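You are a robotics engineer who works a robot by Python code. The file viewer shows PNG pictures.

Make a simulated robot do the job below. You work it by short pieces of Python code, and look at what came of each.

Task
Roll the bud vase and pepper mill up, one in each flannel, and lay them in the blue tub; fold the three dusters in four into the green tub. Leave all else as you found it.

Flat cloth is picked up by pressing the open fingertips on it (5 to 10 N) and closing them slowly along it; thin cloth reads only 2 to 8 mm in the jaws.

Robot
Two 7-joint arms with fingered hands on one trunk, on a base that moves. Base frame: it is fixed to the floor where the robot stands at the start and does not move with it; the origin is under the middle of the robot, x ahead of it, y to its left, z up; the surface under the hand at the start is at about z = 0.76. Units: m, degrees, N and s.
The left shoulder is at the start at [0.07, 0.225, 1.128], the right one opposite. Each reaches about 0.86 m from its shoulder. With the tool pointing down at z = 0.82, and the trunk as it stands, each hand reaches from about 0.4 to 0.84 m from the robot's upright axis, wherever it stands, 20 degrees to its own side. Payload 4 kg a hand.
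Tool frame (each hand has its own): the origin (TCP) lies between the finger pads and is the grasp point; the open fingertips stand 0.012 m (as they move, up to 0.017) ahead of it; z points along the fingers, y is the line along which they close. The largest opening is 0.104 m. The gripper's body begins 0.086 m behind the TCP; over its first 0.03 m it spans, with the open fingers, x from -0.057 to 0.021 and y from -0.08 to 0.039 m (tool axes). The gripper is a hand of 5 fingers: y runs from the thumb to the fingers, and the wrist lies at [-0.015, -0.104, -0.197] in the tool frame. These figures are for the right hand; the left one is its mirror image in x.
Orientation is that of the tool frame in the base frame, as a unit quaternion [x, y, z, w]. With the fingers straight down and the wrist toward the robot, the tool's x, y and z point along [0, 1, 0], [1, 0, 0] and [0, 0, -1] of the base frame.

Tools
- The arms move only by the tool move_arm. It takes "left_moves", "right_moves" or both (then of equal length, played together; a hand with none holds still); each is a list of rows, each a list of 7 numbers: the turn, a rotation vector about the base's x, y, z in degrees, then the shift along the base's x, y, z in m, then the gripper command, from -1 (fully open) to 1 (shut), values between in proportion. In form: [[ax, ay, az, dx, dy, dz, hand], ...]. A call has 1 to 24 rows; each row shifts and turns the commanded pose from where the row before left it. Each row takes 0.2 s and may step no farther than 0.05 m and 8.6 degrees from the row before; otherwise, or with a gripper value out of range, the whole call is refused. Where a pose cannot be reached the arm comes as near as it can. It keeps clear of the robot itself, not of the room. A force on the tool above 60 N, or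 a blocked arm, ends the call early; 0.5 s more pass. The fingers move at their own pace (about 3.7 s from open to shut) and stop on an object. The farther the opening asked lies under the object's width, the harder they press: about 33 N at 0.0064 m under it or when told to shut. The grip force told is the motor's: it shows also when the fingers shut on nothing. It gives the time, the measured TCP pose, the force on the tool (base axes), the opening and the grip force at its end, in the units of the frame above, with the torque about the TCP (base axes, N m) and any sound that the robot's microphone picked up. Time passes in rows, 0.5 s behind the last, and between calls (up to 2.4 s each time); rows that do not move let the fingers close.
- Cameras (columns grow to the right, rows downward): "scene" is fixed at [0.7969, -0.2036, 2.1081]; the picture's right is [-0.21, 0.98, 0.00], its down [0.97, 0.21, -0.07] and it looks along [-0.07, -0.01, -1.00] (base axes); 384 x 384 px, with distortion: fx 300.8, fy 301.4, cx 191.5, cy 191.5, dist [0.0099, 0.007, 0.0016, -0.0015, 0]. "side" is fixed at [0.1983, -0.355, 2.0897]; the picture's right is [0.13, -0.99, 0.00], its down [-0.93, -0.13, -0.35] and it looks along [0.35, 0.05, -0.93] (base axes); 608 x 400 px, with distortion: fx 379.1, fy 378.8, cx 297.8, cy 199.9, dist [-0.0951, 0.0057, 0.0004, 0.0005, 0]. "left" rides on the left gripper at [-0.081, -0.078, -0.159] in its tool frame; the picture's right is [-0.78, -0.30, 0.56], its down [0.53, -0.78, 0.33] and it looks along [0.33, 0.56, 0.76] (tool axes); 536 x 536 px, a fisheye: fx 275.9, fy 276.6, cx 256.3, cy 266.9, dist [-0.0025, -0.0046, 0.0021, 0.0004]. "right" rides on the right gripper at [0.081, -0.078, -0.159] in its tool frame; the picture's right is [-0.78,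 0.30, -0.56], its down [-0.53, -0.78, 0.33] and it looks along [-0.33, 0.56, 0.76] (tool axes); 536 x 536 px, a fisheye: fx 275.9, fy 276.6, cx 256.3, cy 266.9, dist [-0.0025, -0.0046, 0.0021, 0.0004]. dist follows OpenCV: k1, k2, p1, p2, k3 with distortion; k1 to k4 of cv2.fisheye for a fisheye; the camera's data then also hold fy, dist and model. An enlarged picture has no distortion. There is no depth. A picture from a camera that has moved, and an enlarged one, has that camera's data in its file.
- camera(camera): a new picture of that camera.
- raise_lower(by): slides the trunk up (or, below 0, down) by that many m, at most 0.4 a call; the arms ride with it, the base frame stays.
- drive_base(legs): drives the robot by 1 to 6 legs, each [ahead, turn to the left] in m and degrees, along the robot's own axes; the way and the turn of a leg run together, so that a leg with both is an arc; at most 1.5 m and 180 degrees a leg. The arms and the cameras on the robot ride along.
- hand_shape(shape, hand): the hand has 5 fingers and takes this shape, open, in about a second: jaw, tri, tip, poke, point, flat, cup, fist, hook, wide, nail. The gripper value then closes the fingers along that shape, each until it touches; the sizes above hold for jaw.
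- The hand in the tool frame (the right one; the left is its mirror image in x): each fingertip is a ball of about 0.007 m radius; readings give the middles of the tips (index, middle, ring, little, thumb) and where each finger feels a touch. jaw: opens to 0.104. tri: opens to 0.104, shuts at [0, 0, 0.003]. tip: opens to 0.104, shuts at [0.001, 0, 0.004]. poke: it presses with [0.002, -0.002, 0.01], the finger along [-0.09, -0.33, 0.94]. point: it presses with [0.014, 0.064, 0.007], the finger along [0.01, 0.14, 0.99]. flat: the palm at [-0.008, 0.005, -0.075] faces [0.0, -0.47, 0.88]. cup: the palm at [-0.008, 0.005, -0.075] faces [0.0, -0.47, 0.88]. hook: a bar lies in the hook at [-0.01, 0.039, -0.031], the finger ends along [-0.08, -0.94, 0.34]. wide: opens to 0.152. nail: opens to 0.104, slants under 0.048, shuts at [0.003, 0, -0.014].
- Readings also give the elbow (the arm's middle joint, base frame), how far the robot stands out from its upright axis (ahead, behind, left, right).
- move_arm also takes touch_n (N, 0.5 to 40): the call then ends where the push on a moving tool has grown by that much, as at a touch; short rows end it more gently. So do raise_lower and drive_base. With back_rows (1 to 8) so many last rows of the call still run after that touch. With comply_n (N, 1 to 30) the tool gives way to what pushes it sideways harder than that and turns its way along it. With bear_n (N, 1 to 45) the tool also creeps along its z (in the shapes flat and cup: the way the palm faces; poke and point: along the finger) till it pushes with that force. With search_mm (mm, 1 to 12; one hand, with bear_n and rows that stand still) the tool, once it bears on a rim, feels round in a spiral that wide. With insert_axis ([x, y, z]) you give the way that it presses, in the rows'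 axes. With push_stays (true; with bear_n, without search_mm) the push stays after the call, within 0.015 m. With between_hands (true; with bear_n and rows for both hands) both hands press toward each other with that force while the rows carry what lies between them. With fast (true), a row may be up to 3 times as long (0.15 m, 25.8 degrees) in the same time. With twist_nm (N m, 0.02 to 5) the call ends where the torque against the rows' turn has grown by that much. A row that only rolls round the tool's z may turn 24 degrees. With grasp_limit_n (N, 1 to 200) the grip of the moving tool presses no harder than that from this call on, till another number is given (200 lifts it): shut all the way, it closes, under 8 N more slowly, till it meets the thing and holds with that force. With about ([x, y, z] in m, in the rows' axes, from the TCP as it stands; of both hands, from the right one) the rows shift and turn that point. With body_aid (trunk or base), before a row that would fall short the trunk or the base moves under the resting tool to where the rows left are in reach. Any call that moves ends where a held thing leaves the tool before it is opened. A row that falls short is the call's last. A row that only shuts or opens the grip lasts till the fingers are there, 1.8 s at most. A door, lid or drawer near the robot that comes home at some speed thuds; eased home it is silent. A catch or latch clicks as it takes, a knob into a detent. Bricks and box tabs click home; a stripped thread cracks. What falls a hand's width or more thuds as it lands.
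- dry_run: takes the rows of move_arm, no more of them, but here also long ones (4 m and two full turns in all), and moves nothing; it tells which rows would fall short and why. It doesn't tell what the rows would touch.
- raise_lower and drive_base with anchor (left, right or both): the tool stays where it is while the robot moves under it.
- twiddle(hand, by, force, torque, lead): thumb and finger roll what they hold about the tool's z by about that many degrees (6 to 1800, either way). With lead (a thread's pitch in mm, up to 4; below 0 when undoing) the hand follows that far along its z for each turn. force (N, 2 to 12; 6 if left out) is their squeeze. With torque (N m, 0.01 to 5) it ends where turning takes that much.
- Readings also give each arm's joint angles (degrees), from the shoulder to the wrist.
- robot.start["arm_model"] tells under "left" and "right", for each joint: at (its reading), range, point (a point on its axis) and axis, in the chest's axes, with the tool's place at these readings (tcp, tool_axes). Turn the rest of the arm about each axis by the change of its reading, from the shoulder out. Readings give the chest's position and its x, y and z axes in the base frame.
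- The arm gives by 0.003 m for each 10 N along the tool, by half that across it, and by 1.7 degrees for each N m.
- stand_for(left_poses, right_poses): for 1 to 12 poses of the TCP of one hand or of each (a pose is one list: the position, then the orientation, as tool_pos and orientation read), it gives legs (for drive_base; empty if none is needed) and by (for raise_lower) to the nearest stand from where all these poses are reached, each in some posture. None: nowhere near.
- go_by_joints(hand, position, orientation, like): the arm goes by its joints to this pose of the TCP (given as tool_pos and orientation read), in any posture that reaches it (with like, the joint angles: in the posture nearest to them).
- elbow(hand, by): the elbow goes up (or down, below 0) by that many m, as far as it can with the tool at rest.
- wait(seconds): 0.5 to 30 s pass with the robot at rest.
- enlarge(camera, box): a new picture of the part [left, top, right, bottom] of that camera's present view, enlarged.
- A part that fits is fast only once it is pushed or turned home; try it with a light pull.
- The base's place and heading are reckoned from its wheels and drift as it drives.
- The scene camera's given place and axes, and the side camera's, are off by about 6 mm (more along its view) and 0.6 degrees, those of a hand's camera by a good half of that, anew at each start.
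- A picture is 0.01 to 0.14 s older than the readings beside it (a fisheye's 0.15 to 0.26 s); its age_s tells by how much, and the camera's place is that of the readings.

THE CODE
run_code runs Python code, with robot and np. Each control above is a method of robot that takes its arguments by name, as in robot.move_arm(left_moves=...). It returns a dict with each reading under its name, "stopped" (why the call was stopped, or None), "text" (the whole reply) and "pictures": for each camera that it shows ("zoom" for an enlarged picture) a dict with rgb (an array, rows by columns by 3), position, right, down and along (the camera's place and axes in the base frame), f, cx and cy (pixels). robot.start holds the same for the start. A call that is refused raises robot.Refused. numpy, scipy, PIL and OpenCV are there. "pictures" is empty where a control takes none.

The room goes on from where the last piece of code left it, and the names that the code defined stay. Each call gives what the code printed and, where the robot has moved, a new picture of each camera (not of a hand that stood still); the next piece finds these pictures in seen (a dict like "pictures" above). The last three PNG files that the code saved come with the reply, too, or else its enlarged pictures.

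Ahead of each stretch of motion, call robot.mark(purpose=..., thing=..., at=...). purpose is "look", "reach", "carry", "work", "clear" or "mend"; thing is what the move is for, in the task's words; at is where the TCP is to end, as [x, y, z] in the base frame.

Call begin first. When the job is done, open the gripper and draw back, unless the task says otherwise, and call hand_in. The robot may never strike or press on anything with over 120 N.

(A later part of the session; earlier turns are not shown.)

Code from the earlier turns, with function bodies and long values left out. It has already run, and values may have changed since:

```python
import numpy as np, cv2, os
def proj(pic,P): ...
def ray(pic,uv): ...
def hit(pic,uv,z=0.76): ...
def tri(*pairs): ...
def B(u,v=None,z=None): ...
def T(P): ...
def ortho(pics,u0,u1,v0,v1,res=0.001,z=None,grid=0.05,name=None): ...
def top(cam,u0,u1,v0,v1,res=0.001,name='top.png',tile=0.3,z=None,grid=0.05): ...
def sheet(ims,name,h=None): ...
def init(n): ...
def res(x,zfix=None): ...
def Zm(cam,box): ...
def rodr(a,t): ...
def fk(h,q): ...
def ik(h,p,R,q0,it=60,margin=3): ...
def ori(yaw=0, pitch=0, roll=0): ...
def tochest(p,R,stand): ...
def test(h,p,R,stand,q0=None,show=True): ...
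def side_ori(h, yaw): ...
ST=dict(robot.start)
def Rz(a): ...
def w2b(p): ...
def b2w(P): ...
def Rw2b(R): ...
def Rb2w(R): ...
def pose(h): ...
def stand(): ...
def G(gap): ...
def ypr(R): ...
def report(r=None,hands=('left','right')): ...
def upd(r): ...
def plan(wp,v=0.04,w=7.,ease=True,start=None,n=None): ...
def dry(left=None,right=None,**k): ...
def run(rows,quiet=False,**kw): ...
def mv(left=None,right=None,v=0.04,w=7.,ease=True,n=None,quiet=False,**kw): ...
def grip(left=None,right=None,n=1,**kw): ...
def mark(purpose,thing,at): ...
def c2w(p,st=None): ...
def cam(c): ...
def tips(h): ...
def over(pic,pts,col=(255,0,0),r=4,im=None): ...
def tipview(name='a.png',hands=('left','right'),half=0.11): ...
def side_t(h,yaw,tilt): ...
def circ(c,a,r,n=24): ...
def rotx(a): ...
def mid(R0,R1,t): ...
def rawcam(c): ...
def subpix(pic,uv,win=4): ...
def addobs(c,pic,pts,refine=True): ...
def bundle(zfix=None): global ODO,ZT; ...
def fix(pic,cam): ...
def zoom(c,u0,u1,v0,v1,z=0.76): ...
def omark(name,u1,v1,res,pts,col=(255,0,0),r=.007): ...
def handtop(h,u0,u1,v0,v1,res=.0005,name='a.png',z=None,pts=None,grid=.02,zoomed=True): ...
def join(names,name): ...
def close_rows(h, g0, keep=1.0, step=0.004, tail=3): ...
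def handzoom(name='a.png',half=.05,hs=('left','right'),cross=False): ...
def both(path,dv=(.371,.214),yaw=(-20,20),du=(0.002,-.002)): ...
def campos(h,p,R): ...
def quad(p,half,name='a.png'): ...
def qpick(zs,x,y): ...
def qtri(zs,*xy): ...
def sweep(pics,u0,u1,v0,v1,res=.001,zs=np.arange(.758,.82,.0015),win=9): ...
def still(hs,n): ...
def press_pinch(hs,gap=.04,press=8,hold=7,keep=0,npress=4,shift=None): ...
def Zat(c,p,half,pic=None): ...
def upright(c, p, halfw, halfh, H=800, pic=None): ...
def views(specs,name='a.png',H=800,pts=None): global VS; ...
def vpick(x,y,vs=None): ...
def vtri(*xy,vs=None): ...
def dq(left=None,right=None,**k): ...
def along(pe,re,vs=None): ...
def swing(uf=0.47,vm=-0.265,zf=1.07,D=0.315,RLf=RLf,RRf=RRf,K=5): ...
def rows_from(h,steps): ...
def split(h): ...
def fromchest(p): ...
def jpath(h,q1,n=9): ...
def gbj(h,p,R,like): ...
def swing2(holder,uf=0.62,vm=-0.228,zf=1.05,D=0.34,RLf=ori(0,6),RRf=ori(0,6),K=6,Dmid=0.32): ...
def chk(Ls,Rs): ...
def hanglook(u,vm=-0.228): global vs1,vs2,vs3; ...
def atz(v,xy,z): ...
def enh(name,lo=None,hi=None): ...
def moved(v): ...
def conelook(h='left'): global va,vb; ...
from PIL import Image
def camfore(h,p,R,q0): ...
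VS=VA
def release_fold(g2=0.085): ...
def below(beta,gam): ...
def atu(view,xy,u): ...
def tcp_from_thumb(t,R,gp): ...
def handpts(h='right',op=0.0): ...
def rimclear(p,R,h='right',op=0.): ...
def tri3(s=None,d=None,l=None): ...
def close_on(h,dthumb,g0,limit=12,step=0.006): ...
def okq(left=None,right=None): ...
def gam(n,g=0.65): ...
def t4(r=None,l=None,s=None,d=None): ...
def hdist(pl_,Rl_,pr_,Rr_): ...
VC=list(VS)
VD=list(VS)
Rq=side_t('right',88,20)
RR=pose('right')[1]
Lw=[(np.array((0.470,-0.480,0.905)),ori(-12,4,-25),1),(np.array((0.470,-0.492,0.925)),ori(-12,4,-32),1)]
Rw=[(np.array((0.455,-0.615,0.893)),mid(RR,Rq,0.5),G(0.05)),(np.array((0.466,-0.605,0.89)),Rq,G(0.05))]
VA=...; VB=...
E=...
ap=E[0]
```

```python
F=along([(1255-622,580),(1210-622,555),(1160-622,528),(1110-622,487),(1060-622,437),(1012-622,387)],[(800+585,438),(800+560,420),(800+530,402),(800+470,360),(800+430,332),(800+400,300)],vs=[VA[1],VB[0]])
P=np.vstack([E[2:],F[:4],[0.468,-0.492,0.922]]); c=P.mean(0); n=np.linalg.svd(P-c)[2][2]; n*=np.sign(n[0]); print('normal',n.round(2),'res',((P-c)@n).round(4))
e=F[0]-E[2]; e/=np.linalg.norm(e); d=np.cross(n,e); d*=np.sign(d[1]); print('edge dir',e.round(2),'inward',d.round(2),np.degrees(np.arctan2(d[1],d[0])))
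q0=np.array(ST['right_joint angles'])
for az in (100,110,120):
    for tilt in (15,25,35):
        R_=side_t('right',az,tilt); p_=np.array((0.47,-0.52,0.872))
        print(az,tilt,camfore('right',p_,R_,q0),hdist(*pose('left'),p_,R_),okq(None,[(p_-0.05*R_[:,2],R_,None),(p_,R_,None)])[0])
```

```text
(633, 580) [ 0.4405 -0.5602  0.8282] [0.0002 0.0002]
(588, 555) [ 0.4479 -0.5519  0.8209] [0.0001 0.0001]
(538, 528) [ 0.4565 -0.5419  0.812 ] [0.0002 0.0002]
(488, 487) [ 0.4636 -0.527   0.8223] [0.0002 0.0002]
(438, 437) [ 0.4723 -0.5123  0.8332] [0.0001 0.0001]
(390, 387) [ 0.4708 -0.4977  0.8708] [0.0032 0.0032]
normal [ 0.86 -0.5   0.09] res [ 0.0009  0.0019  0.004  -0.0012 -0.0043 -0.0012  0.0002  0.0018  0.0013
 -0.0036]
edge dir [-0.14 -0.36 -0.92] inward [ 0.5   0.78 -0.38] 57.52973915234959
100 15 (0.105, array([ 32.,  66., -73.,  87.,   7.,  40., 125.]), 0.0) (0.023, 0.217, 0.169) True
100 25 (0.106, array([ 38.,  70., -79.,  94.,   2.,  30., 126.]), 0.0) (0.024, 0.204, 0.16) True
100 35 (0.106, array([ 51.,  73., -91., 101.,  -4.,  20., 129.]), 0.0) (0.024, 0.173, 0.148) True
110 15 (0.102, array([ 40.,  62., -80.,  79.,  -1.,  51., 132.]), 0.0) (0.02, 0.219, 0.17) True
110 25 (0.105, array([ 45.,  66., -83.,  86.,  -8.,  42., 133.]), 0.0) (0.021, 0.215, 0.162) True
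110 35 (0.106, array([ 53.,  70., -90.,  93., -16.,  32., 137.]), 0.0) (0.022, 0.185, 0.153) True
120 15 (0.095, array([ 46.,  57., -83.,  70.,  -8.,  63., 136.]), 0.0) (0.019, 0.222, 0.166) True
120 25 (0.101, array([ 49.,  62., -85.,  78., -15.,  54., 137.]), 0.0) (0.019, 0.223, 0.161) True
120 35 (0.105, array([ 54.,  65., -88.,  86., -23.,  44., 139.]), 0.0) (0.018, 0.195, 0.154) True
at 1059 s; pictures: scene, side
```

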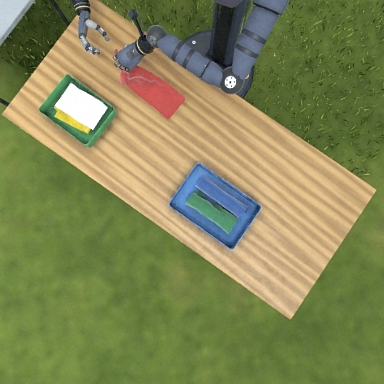

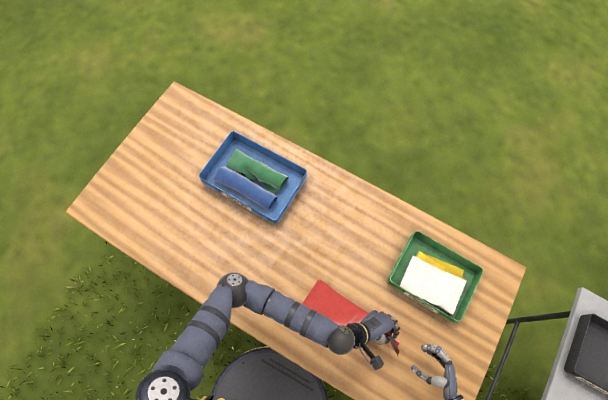

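```python
Rq=side_t('right',112,22); RR=pose('right')[1]; gp=0.072
th=np.array((0.4455,-0.527,0.870))
Rw=[(tcp_from_thumb(th+[-0.014,-0.052,0.012],mid(RR,Rq,0.55),gp),mid(RR,Rq,0.55),G(gp)),(tcp_from_thumb(th+[-0.012,-0.024,0.005],Rq,gp),Rq,G(gp)),(tcp_from_thumb(th,Rq,gp),Rq,G(gp))]
print([w[0].round(3) for w in Rw],hdist(*pose('left'),*Rw[-1][:2]),rimclear(*Rw[-1][:2],op=gp))
if dq(None,Rw):
    mark('reach','red duster',Rw[-1][0])
    r=mv(right=Rw,v=0.012,w=4.5)
    print(tips('right'))
    c=np.array((0.475,-0.52,0.87))
    views([('right',c,0.07,0.075),('left',c,0.08,0.075)],'a.png',H=750); VA=list(VS)
    views([('side',c,0.08,0.08),('scene',c,0.08,0.08)],'b.png',H=600); VB=list(VS)
```

```text
[array([ 0.475, -0.573,  0.883]), array([ 0.475, -0.537,  0.876]), array([ 0.487, -0.513,  0.871])] (0.021, 0.222, 0.154) (np.float64(0.059), np.float64(0.823), array([ 0.458, -0.651,  1.006]))
6 rows: every row is in reach
right p [ 0.4873 -0.5131  0.8704] ypr [21.5 -0.1 68.3] F [-4.2 -0.9  0.1] gap 0.0713 gf 0.0 q [ 30.  59. -58.  79. -26.  50. 147.] elb [ 0.19 -0.8   1.07]
  > right joints allow a turn about the tool's z of: [20.0, -70.0]
[[ 0.5255 -0.4916  0.8748]
 [ 0.5275 -0.4984  0.8594]
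 [ 0.5308 -0.5068  0.846 ]
 [ 0.5391 -0.5221  0.8363]
 [ 0.4452 -0.5267  0.8694]]
[700, 800]
[600, 600]
at 1062 s; pictures: scene, right, side, a.png, b.png
```

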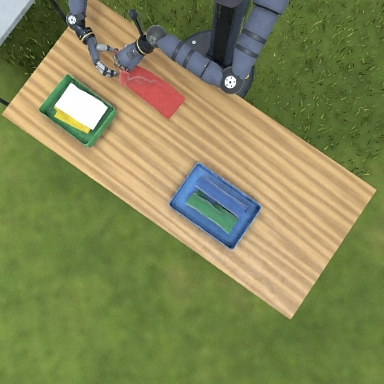

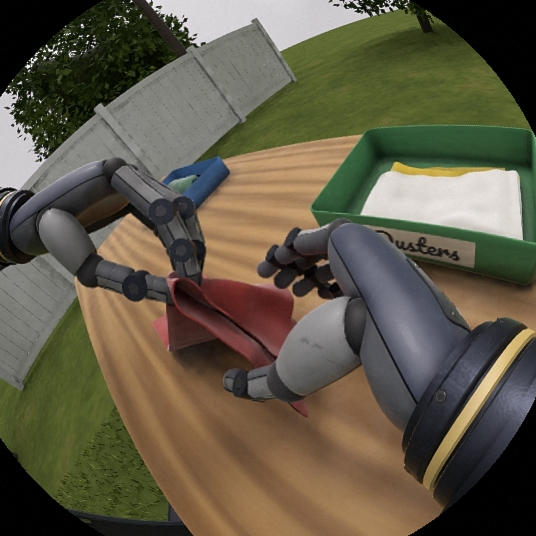

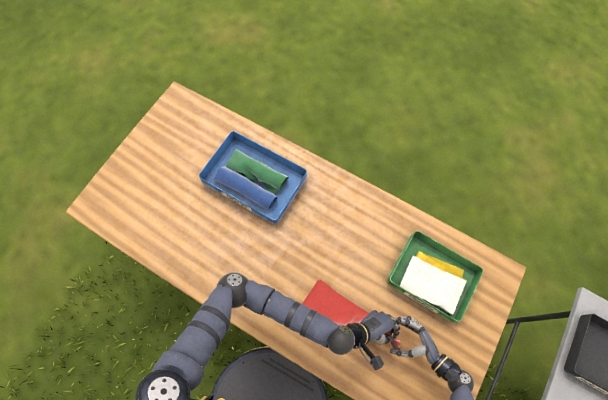

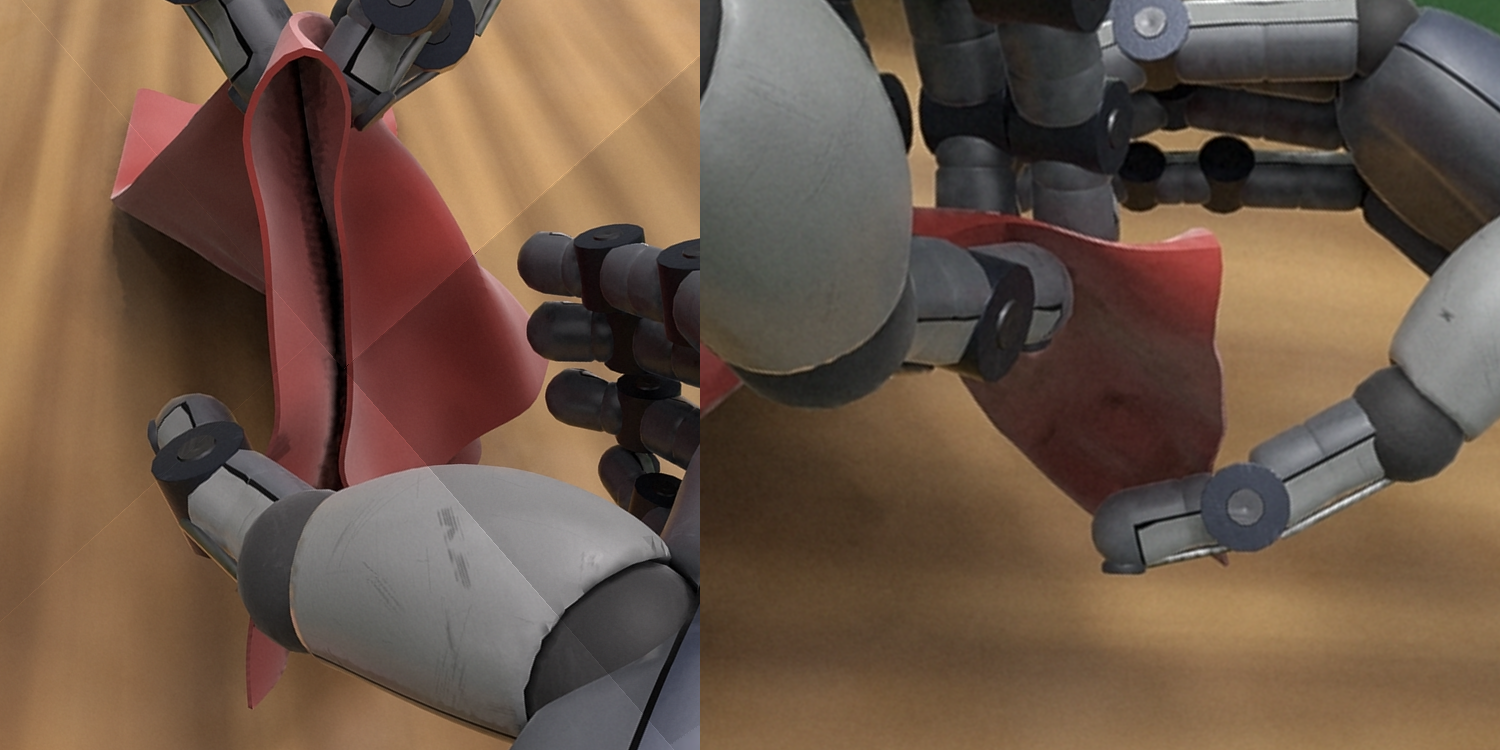

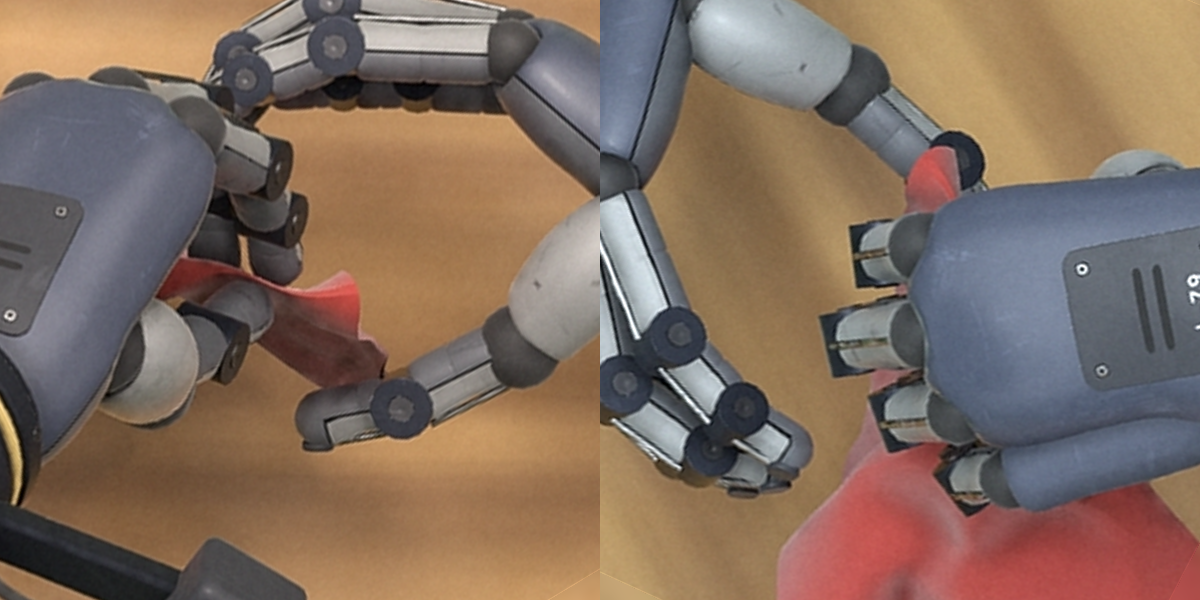

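```python
poly=np.array([(345,85),(342,150),(338,210),(348,300),(352,400),(343,460),(345,490)],float)
poly=np.vstack([np.linspace(poly[i],poly[i+1],20) for i in range(len(poly)-1)])
rays={'t2':((0.534,-0.38,0.81),(0.462,-0.541,0.91)),'t3':((0.507,-0.447,0.81),(0.448,-0.576,0.91)),'t4':((0.489,-0.489,0.81),(0.438,-0.598,0.91))}
B0=np.array((0.4516,-0.542,0.883))
for k,(a,b) in rays.items():
    a=np.array(a);b=np.array(b); best=None
    for xy in poly:
        c0=atz(VA[0],xy,0.8); c1=atz(VA[0],xy,0.95)
        A=np.c_[b-a,-(c1-c0)]; s=np.linalg.lstsq(A,c0-a,rcond=None)[0]; P1=a+s[0]*(b-a); P2=c0+s[1]*(c1-c0); er=np.linalg.norm(P1-P2)
        if best is None or er<best[0]: best=(er,P1,xy)
    P1=best[1]; print(k,P1.round(3),round(best[0],4),best[2].round(),'inward',round((P1-B0)@d,3),'normal',round((P1-B0)@n,3),'along',round((P1-B0)@e,3))
E2=along([(1220,260),(1216,330),(1222,380),(1222,430),(1214,470)],[(300,52),(262,80),(248,140),(266,230),(272,330),(277,420),(268,460)],vs=VA)
```

```text
t2 [ 0.475 -0.511  0.892] 0.0004 [344. 262.] inward 0.032 normal 0.006 along -0.022
t3 [ 0.476 -0.514  0.862] 0.0003 [351. 379.] inward 0.042 normal 0.005 along 0.006
t4 [ 0.474 -0.522  0.84 ] 0.0002 [344. 474.] inward 0.043 normal 0.005 along 0.029
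(1220, 260) [ 0.4677 -0.5202  0.939 ] [0. 0.]
(1216, 330) [ 0.4601 -0.5225  0.9302] [0.0001 0.0001]
(1222, 380) [ 0.4601 -0.5308  0.9101] [0. 0.]
(1222, 430) [ 0.4594 -0.5392  0.8869] [0.0001 0.0001]
(1214, 470) [ 0.4564 -0.5423  0.8733] [0.0005 0.0005]
at 1062 s; pictures: none, as the robot has not moved
```

```python
mark('reach','red duster',(0.462,-0.52,0.87))
r=close_on('right',(0.009,0.006,0.0),0.0713,limit=12,step=0.005)
t=tips('right'); print(t)
c=(t[0]+t[4])/2
views([('right',c,0.05,0.055),('left',c,0.06,0.055)],'a.png',H=750); VA=list(VS)
views([('side',c,0.07,0.07),('scene',c+[0.02,0.02,-0.02],0.08,0.07)],'b.png',H=650); VB=list(VS)
```

```text
right p [ 0.4637 -0.5206  0.8712] ypr [21.5 -0.1 68.3] F [-1.9  0.2  0.2] gap 0.0000 gf 12.8 q [ 26.  62. -57.  84. -24.  48. 144.] elb [ 0.18 -0.81  1.08]
  > right joints allow a turn about the tool's z of: [20.0, -80.0]
[[ 0.4639 -0.5125  0.8752]
 [ 0.4674 -0.5183  0.8591]
 [ 0.4664 -0.529   0.846 ]
 [ 0.4752 -0.5459  0.8363]
 [ 0.454  -0.5204  0.8707]]
[681, 818]
[650, 742]
at 1066 s; pictures: scene, right, side, a.png, b.png
```

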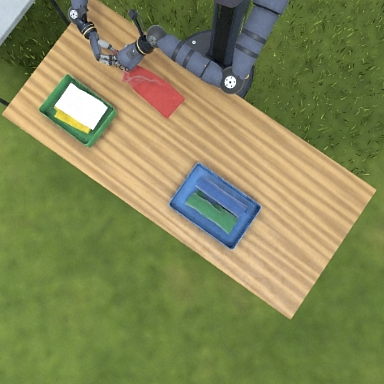

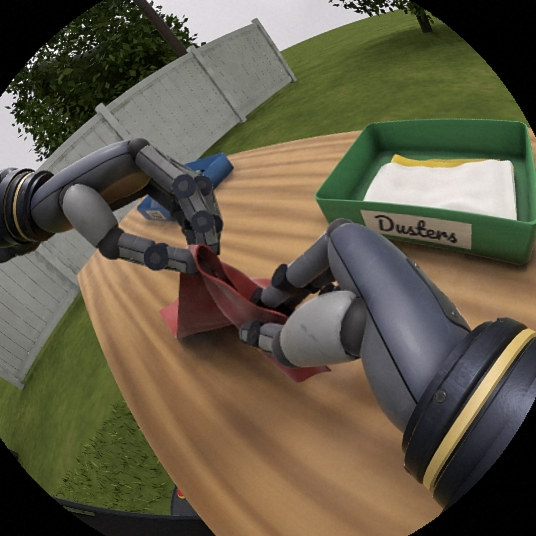

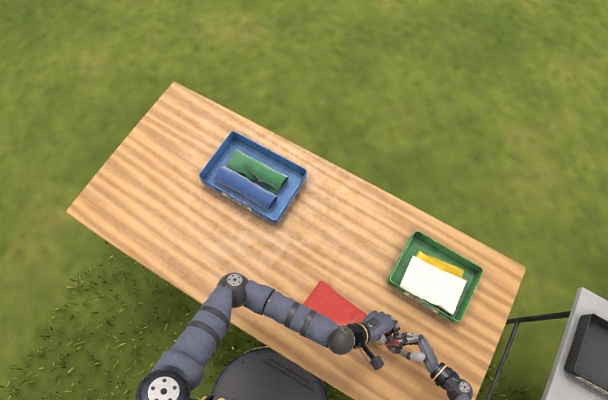

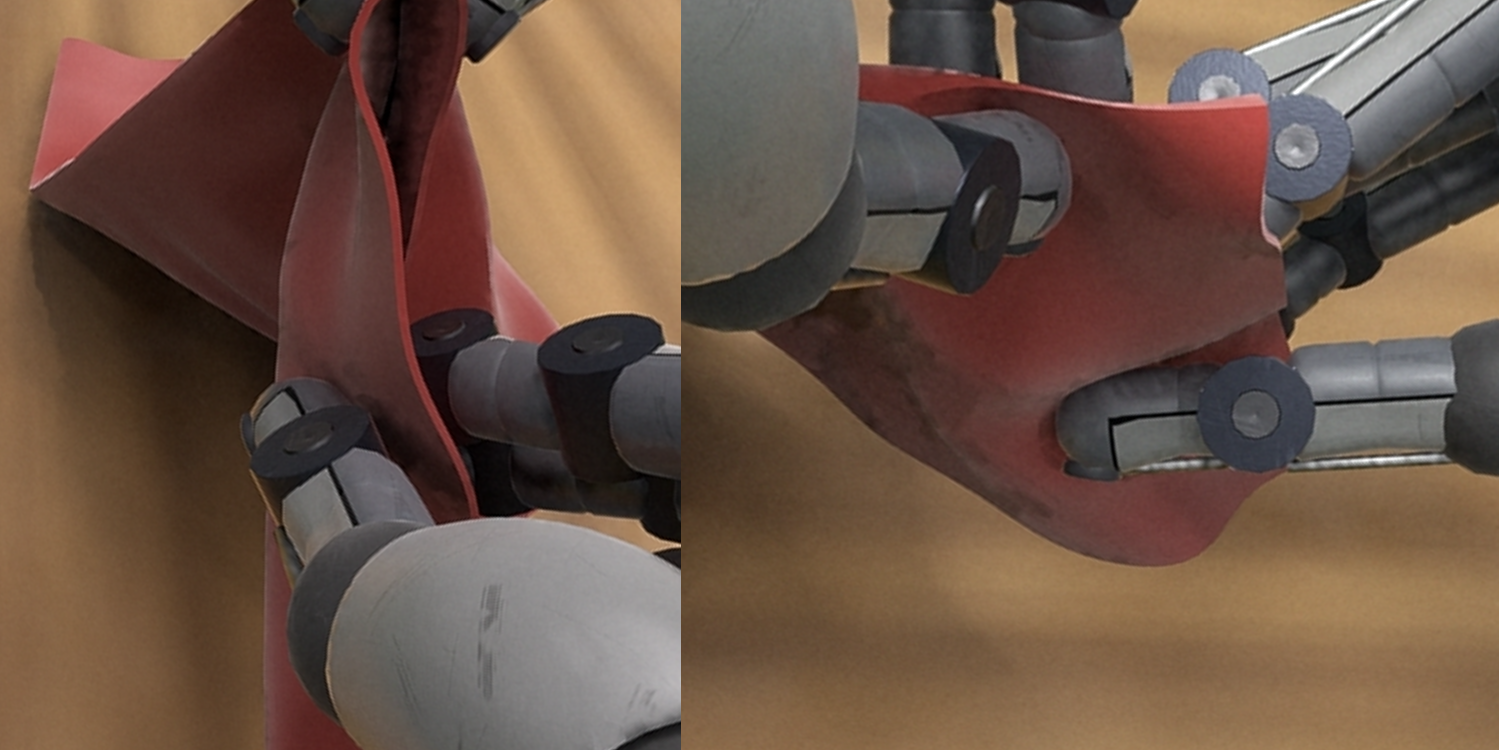

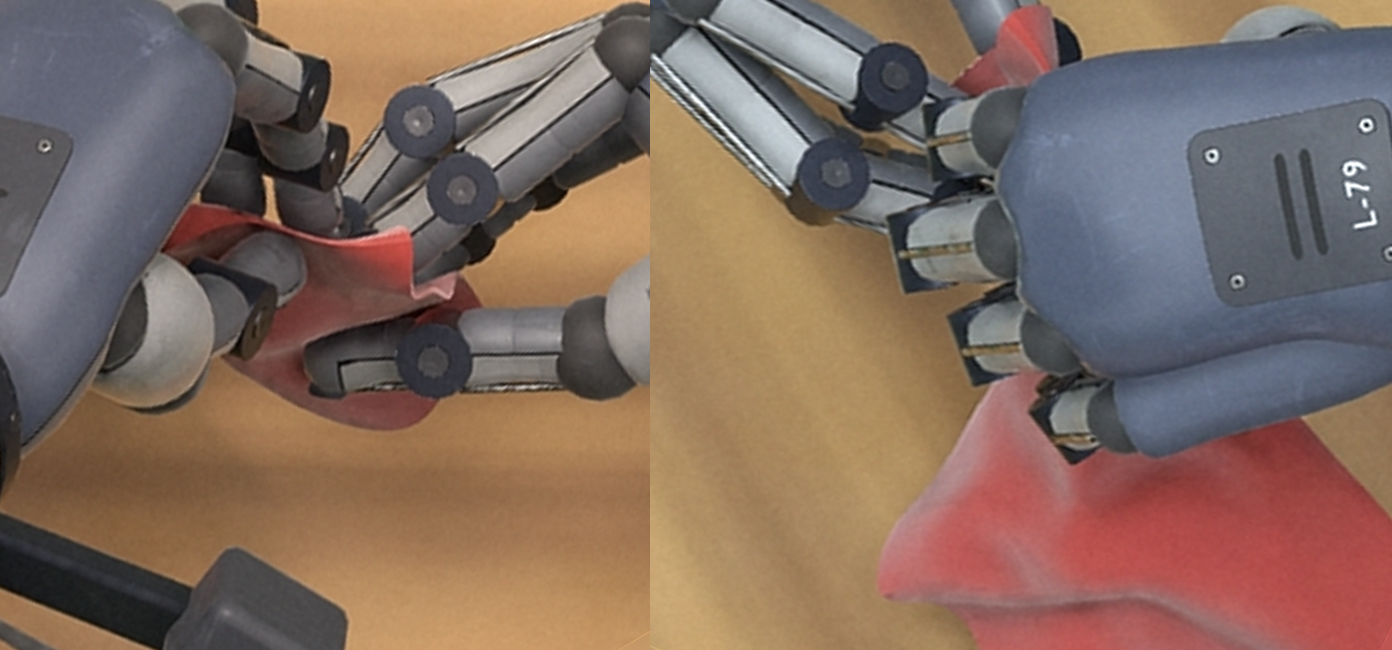

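```python
E3=along([(1266,100),(1262,170),(1262,230),(1282,252),(1284,300)],[(380,0),(354,60),(378,140),(398,250),(412,350),(466,470),(474,515)],vs=VA)
views([('scene',(0.47,-0.525,0.90),0.035,0.035),('right',(0.465,-0.52,0.885),0.025,0.035),('side',(0.465,-0.525,0.90),0.03,0.035)],'a.png',H=650); VC=list(VS)
im=np.array(Image.open('a.png')).astype(float)/255; Image.fromarray((np.clip(im*1.2,0,1)**0.7*255).astype(np.uint8)).save('a.png')
views([('scene',(0.47,-0.525,0.90),0.035,0.035)],'b.png',H=500,pts=list(E3)+[t[0]])
```

```text
(1266, 100) [ 0.4671 -0.5206  0.9364] [0.0049 0.0049]
(1262, 170) [ 0.4635 -0.521   0.9346] [0.0009 0.0009]
(1262, 230) [ 0.4597 -0.523   0.9288] [0.0001 0.0001]
(1282, 252) [ 0.4612 -0.5291  0.9196] [0. 0.]
(1284, 300) [ 0.4638 -0.5378  0.8973] [0. 0.]
[650, 464, 557]
[500]
at 1066 s; pictures: a.png, b.png
```

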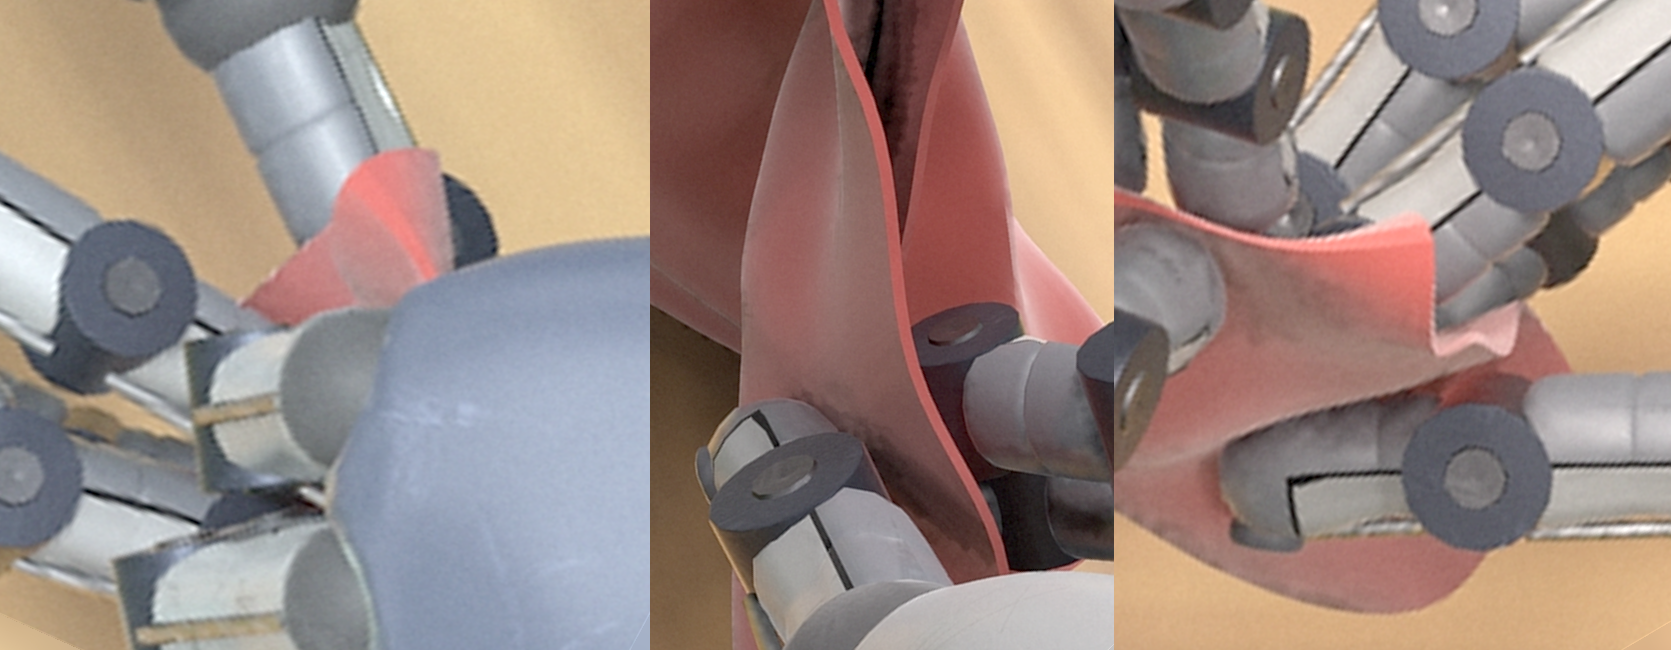

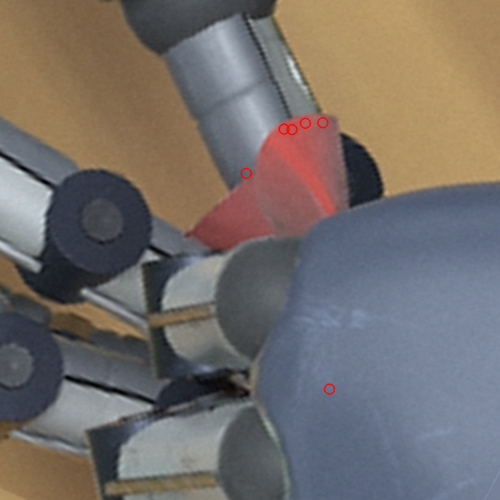

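```python
Tp=along([(650+308,5),(650+287,75),(650+268,150),(650+252,235)],[(400,150),(365,160),(343,185),(330,235),(340,275),(358,305),(385,345)],vs=VC)
print(np.diff(Tp,axis=0))
dirn=(Tp[-1]-Tp[-2])/(Tp[-1]-Tp[-2])[2]
print('extrap at z .873',Tp[-1]+dirn*(0.873-Tp[-1][2]),'pinch',(t[0]+t[4])/2)
```

```text
(958, 5) [ 0.4715 -0.5218  0.9242] [0.0004 0.0004]
(937, 75) [ 0.4702 -0.521   0.9163] [0. 0.]
(918, 150) [ 0.4662 -0.5294  0.9139] [0. 0.]
(902, 235) [ 0.4659 -0.525   0.9008] [0. 0.]
[[-0.0012  0.0008 -0.0079]
 [-0.004  -0.0084 -0.0024]
 [-0.0003  0.0044 -0.0131]]
extrap at z .873 [ 0.4651 -0.5158  0.873 ] pinch [ 0.459  -0.5164  0.873 ]
at 1066 s; pictures: none, as the robot has not moved
```

```python
q0=np.array([-9.,12,-28,98,65,50,30]); ql=np.array(ST['left_joint angles'])
print('right from below')
for az in (10,25,45,65,85):
    o=[]
    for tilt in (-18,-30,-42):
        R_=side_t('right',az,tilt); p_=np.array((0.50,-0.36,0.99))
        q,e_,m=test('right',p_,R_,stand(),q0,show=False); o.append((round(e_,3),round(m),q.round().astype(int).tolist()))
    print(az,o)
print('left high')
for az in (-135,-115,-95,-45,-20,0,15):
    o=[]
    for tilt in (10,35):
        R_=side_t('left',az,tilt); p_=np.array((0.48,-0.34,1.32))
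        q,e_,m=test('left',p_,R_,stand(),ql,show=False); o.append((round(e_,3),round(m),q.round().astype(int).tolist()))
    print(az,o)
print(side_t('left',-100,58).round(2)); print(pose('left')[1].round(2))
```

```text
right from below
10 [(np.float64(0.0), 23, [-1, 0, -46, 97, 76, 75, 8]), (np.float64(0.0), 22, [2, -1, -45, 88, 66, 79, 25]), (np.float64(0.0), 19, [6, -4, -43, 76, 58, 85, 40])]
25 [(np.float64(0.0), 31, [-5, 8, -43, 105, 79, 58, 12]), (np.float64(0.0), 30, [-1, 7, -44, 95, 68, 65, 31]), (np.float64(0.0), 27, [3, 4, -44, 84, 58, 73, 47])]
45 [(np.float64(0.0), 33, [-8, 17, -36, 111, 80, 35, 24]), (np.float64(0.0), 40, [-2, 17, -42, 101, 66, 48, 46]), (np.float64(0.0), 37, [3, 14, -45, 91, 57, 60, 62])]
65 [(np.float64(0.0), 34, [-1, 31, -38, 110, 71, 24, 51]), (np.float64(0.0), 43, [5, 30, -47, 101, 60, 39, 70]), (np.float64(0.0), 49, [8, 26, -51, 92, 54, 52, 82])]
85 [(np.float64(0.0), 41, [22, 47, -62, 103, 54, 31, 90]), (np.float64(0.0), 49, [21, 41, -63, 95, 50, 43, 98]), (np.float64(0.0), 56, [21, 35, -63, 88, 49, 54, 105])]
left high
-135 [(np.float64(0.0), 40, [68, 17, -32, 88, 114, -72, 47]), (np.float64(0.0), 38, [85, 22, -45, 85, 112, -77, 40])]
-115 [(np.float64(0.0), 37, [69, 31, -41, 107, 100, -50, 69]), (np.float64(0.0), 42, [87, 30, -50, 102, 98, -65, 66])]
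-95 [(np.float64(0.0), 22, [67, 32, -40, 122, 64, -54, 105]), (np.float64(0.0), 30, [91, 33, -54, 114, 77, -68, 96])]
-45 [(np.float64(0.002), 3, [56, -12, -41, 132, -20, -112, 108]), (np.float64(0.0), 12, [121, 18, -79, 120, 63, -100, 160])]
-20 [(np.float64(0.074), 3, [53, -20, -49, 119, -57, -112, 104]), (np.float64(0.073), 3, [130, 4, -87, 107, 74, -112, 169])]
0 [(np.float64(0.163), 3, [54, -20, -51, 103, -78, -112, 106]), (np.float64(0.365), 3, [65, -20, -34, 95, -85, -112, 77])]
15 [(np.float64(0.231), 3, [56, -20, -48, 90, -91, -112, 108]), (np.float64(0.414), 3, [69, -20, -31, 82, -97, -112, 82])]
[[ 0.15  0.98 -0.09]
 [ 0.84 -0.17 -0.52]
 [-0.53  0.   -0.85]]
[[ 0.21  0.98 -0.05]
 [ 0.82 -0.2  -0.53]
 [-0.53  0.07 -0.85]]
at 1066 s; pictures: none, as the robot has not moved
```

```python
pR,RR=pose('right'); pL,RL=pose('left'); t=tips('right')[4]
Rg=side_t('right',68,-28); Rh=side_t('left',-108,25)
Ra=[(tcp_from_thumb(t+[-0.004,-0.001,0],RR,0.015),RR,G(0.018)),(tcp_from_thumb(t+[-0.009,-0.004,0],RR,0.032),RR,G(0.036)),(tcp_from_thumb(t+[-0.014,-0.03,0.006],RR,0.045),RR,G(0.05)),(tcp_from_thumb(t+[-0.018,-0.06,0.014],RR,0.05),RR,G(0.055))]
Rw=[(np.array((0.46,-0.605,0.905)),mid(RR,Rg,0.2),G(0.07)),(np.array((0.45,-0.605,0.935)),mid(RR,Rg,0.5),G(0.07)),(np.array((0.44,-0.585,0.96)),mid(RR,Rg,0.8),G(0.07)),(np.array((0.435,-0.56,0.97)),Rg,G(0.07))]
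Lw=[(np.array((0.478,-0.465,1.0)),mid(RL,Rh,0.3),1),(np.array((0.485,-0.40,1.09)),mid(RL,Rh,0.7),1),(np.array((0.49,-0.352,1.165)),Rh,1),(np.array((0.49,-0.345,1.33)),Rh,1)]
q=np.array(ST['right_joint angles']); ql=np.array(ST['left_joint angles'])
for (p_,R_,g_),(pl_,Rl_,_) in zip(Rw,Lw):
    c=camfore('right',p_,R_,q); q=c[1]; cl=camfore('left',pl_,Rl_,ql); ql=cl[1]
    print(c,rimclear(p_,R_,op=0.07)[:2],hdist(pl_,Rl_,p_,R_),cl)
if dq([(pL,RL,None)]*4+Lw,Ra+Rw):
    mark('mend','red duster',Lw[-1][0])
    r=mv(right=Ra,n=10,quiet=True)
    r=mv(left=Lw,right=Rw,v=0.02,w=5)
```

```text
(0.097, array([ 29.,  71., -67.,  77.,   5.,  59., 129.]), 0.0) (np.float64(0.098), np.float64(0.85)) (0.121, 0.315, 0.28) (0.106, array([ 56.,  15., -71., 108.,  34., -57.,  85.]), 0.0)
(0.09, array([ 19.,  74., -66.,  85.,  30.,  61., 116.]), 0.0) (np.float64(0.122), np.float64(0.857)) (0.223, 0.418, 0.382) (0.106, array([ 58.,  28., -60., 114.,  57., -50.,  78.]), 0.0)
(0.084, array([  8.,  72., -61.,  95.,  51.,  63., 102.]), 0.0) (np.float64(0.145), np.float64(0.837)) (0.285, 0.481, 0.449) (0.106, array([ 60.,  35., -52., 114.,  78., -47.,  70.]), 0.0)
(0.081, array([  1.,  66., -56., 101.,  61.,  65.,  93.]), 0.0) (np.float64(0.155), np.float64(0.827)) (0.386, 0.583, 0.524) (0.106, array([ 81.,  30., -46., 106.,  90., -60.,  77.]), 0.0)
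16 rows: every row is in reach
left p [ 0.49   -0.3448  1.3298] ypr [-18.2   0.2 -64.9] F [-2.7  0.8  0.4] gap 0.0090 gf 11.9 q [ 87.  34. -54. 106.  94. -54.  77.] elb [0.35 0.1  1.22]
right p [ 0.4352 -0.5589  0.9696] ypr [-21.7   0.2 117.8] F [-3.5  0.1 -0.3] gap 0.0689 gf 0.1 q [-18.  55. -28. 101.  44.  53. 104.] elb [ 0.05 -0.8   1.04]
  > left joints allow a turn about the tool's z of: [160.0, -140.0]
  > right joints allow a turn about the tool's z of: [60.0, -110.0]
at 1074 s; pictures: scene, right, left, side
```

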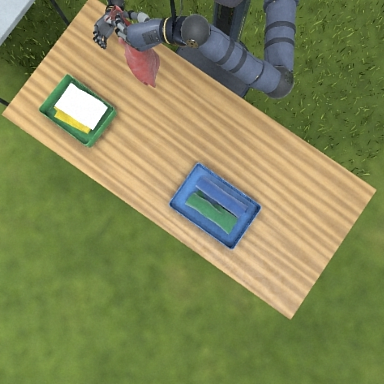

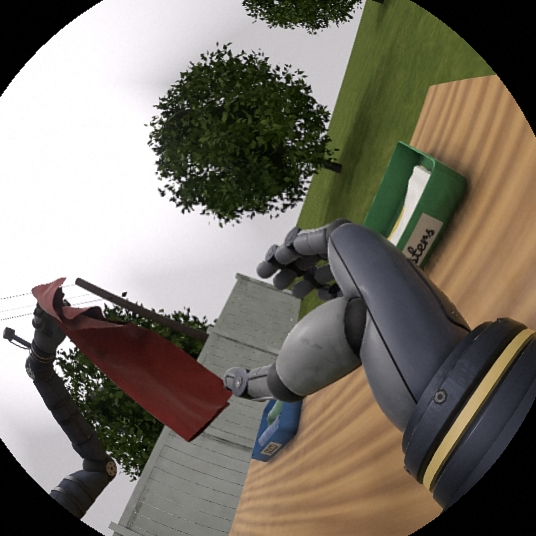

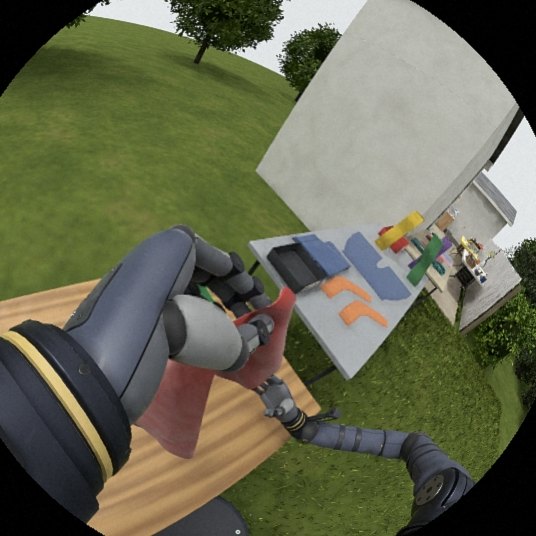

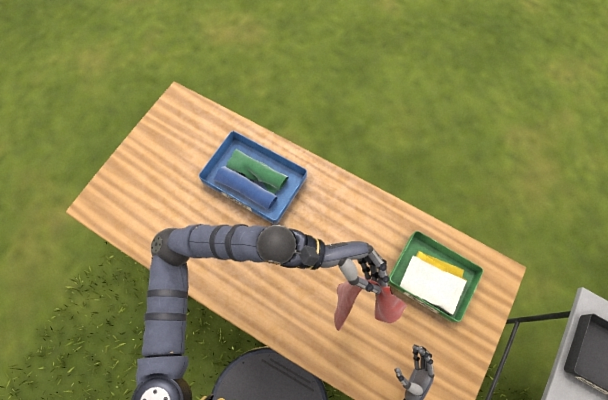

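```python
c=np.array((0.49,-0.34,1.0))
views([('right',(0.49,-0.34,1.14),0.14,0.24),('right',c,0.10,0.09)],'a.png',H=750); VA=list(VS)
gam('a.png',0.7)
views([('scene',c,0.11,0.11),('side',c,0.11,0.11),('left',c,0.11,0.11)],'b.png',H=550); VB=list(VS)
```

```text
[437, 833]
[550, 550, 550]
at 1079 s; pictures: a.png, b.png
```

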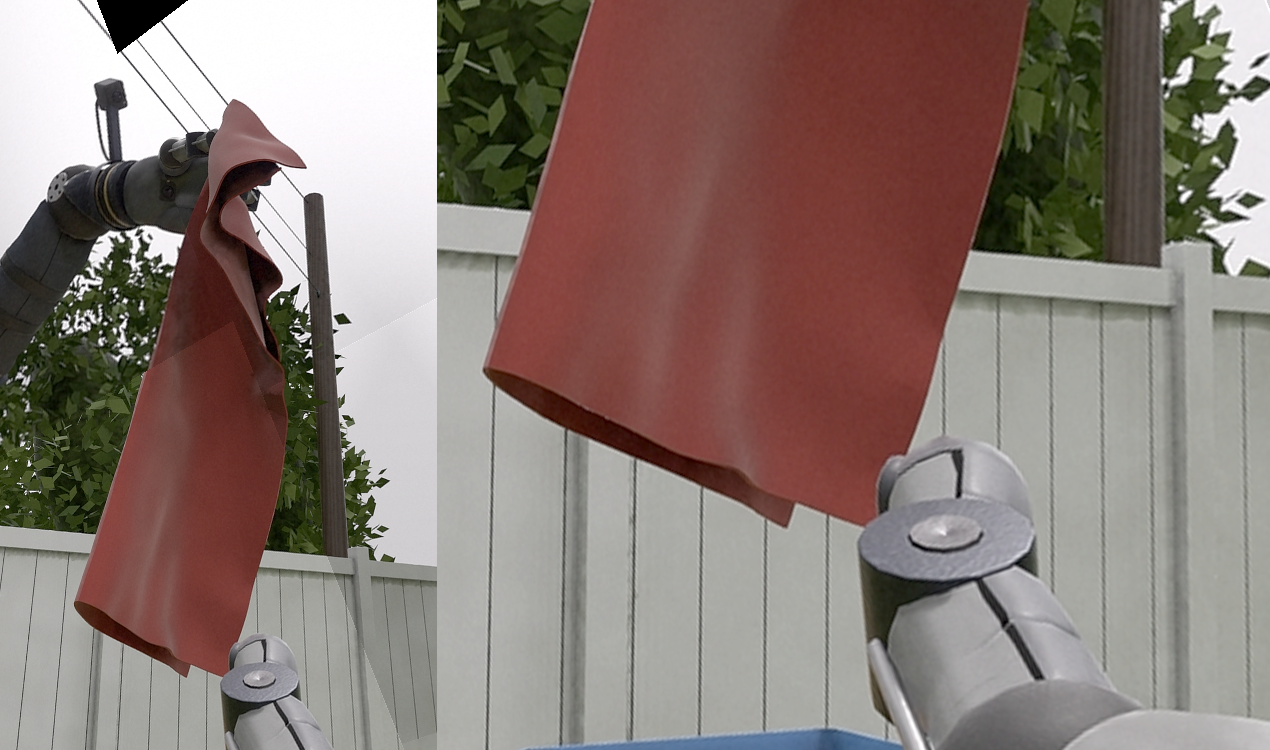

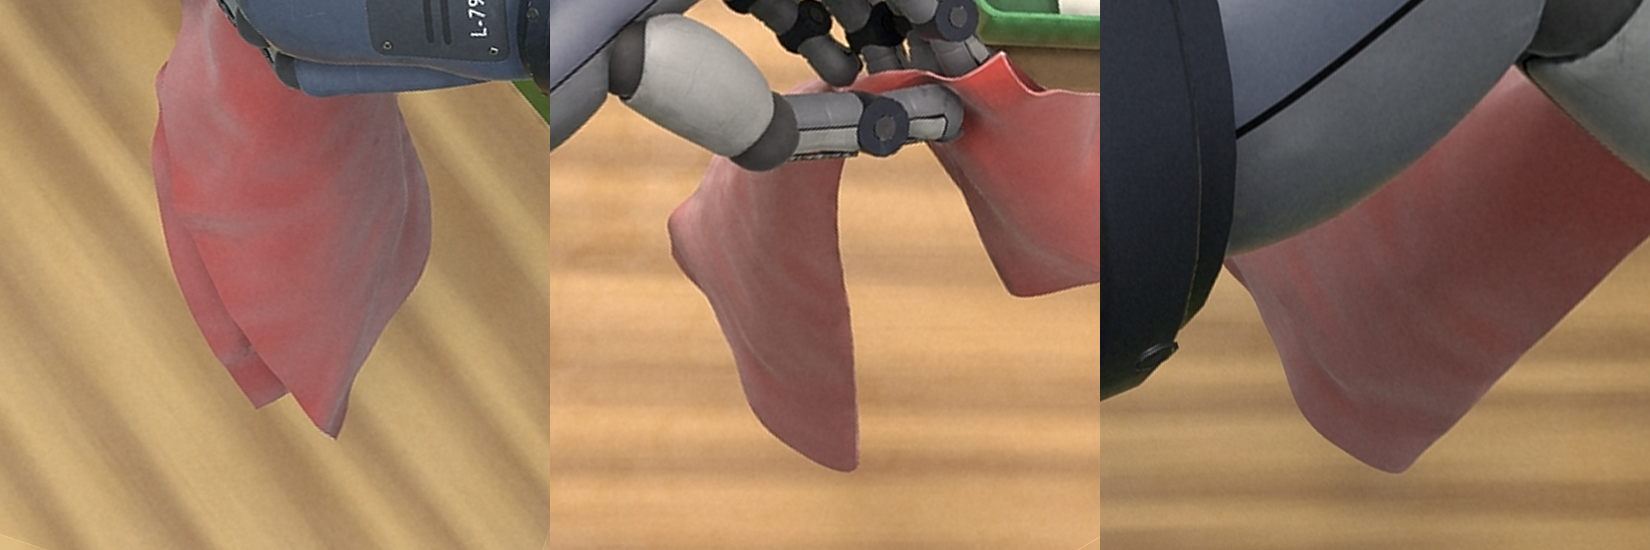

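```python
print('closed',end=' '); C0=vtri((48,371),(833+305,470),vs=[VA[1],VB[1]])
print('closed L',end=' '); vtri((48,371),(833+298,472),vs=[VA[1],VB[2]])
print('far layer corner',end=' '); C1=vtri((350,527),(833+335,438),vs=[VA[1],VB[0]])
print('far layer corner alt',end=' '); vtri((350,527),(833+257,407),vs=[VA[1],VB[0]])
print('near layer corner',end=' '); C2=vtri((443,531),(833+257,407),vs=[VA[1],VB[0]])
print('near layer corner alt',end=' '); vtri((443,531),(833+335,438),vs=[VA[1],VB[0]])
print('near layer end edge'); En=along([(100,385),(160,410),(230,445),(300,468),(360,503),(425,525)],[(833+305,470),(833+260,460),(833+205,415),(833+180,350),(833+155,295),(833+120,250),(833+118,218)],vs=[VA[1],VB[1]])
print('closed edge'); Ec=along([(62,300),(92,200),(118,90)],[(833+305,470),(833+307,400),(833+298,320),(833+288,230),(833+292,160)],vs=[VA[1],VB[1]])
```

```text
closed [ 0.4048 -0.3501  0.9975] [0.0075 0.0075]
closed L [ 0.4048 -0.3486  0.9969] [0.0069 0.0069]
far layer corner [ 0.5019 -0.281   0.9628] [0. 0.]
far layer corner alt [ 0.5063 -0.3045  0.9621] [0.0145 0.0145]
near layer corner [ 0.5174 -0.3096  0.9619] [0.0023 0.0023]
near layer corner alt [ 0.513  -0.2871  0.9625] [0.0126 0.0126]
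near layer end edge
(100, 385) [ 0.4149 -0.3342  0.9954] [0.0013 0.0013]
(160, 410) [ 0.4362 -0.3118  0.9915] [0.0004 0.0004]
(230, 445) [ 0.4566 -0.305   0.9836] [0.0001 0.0001]
(300, 468) [ 0.4803 -0.2949  0.9784] [0. 0.]
(360, 503) [ 0.5064 -0.2786  0.9694] [0.0003 0.0003]
(425, 525) [ 0.5218 -0.2798  0.9626] [0.0036 0.0036]
closed edge
(62, 300) [ 0.4056 -0.3493  1.0125] [0.0053 0.0053]
(92, 200) [ 0.4078 -0.3486  1.0338] [0.0012 0.0012]
(118, 90) [ 0.412  -0.3471  1.0584] [0.0004 0.0004]
at 1079 s; pictures: none, as the robot has not moved
```

```python
c=np.array((0.465,-0.32,0.99))
views([('right',c,0.09,0.06),('side',c,0.08,0.08)],'a.png',H=650); VA=list(VS)
gam('a.png',0.75)
views([('scene',c,0.09,0.09),('left',c,0.09,0.09)],'b.png',H=650); VB=list(VS)
```

```text
[975, 650]
[650, 650]
at 1079 s; pictures: a.png, b.png
```

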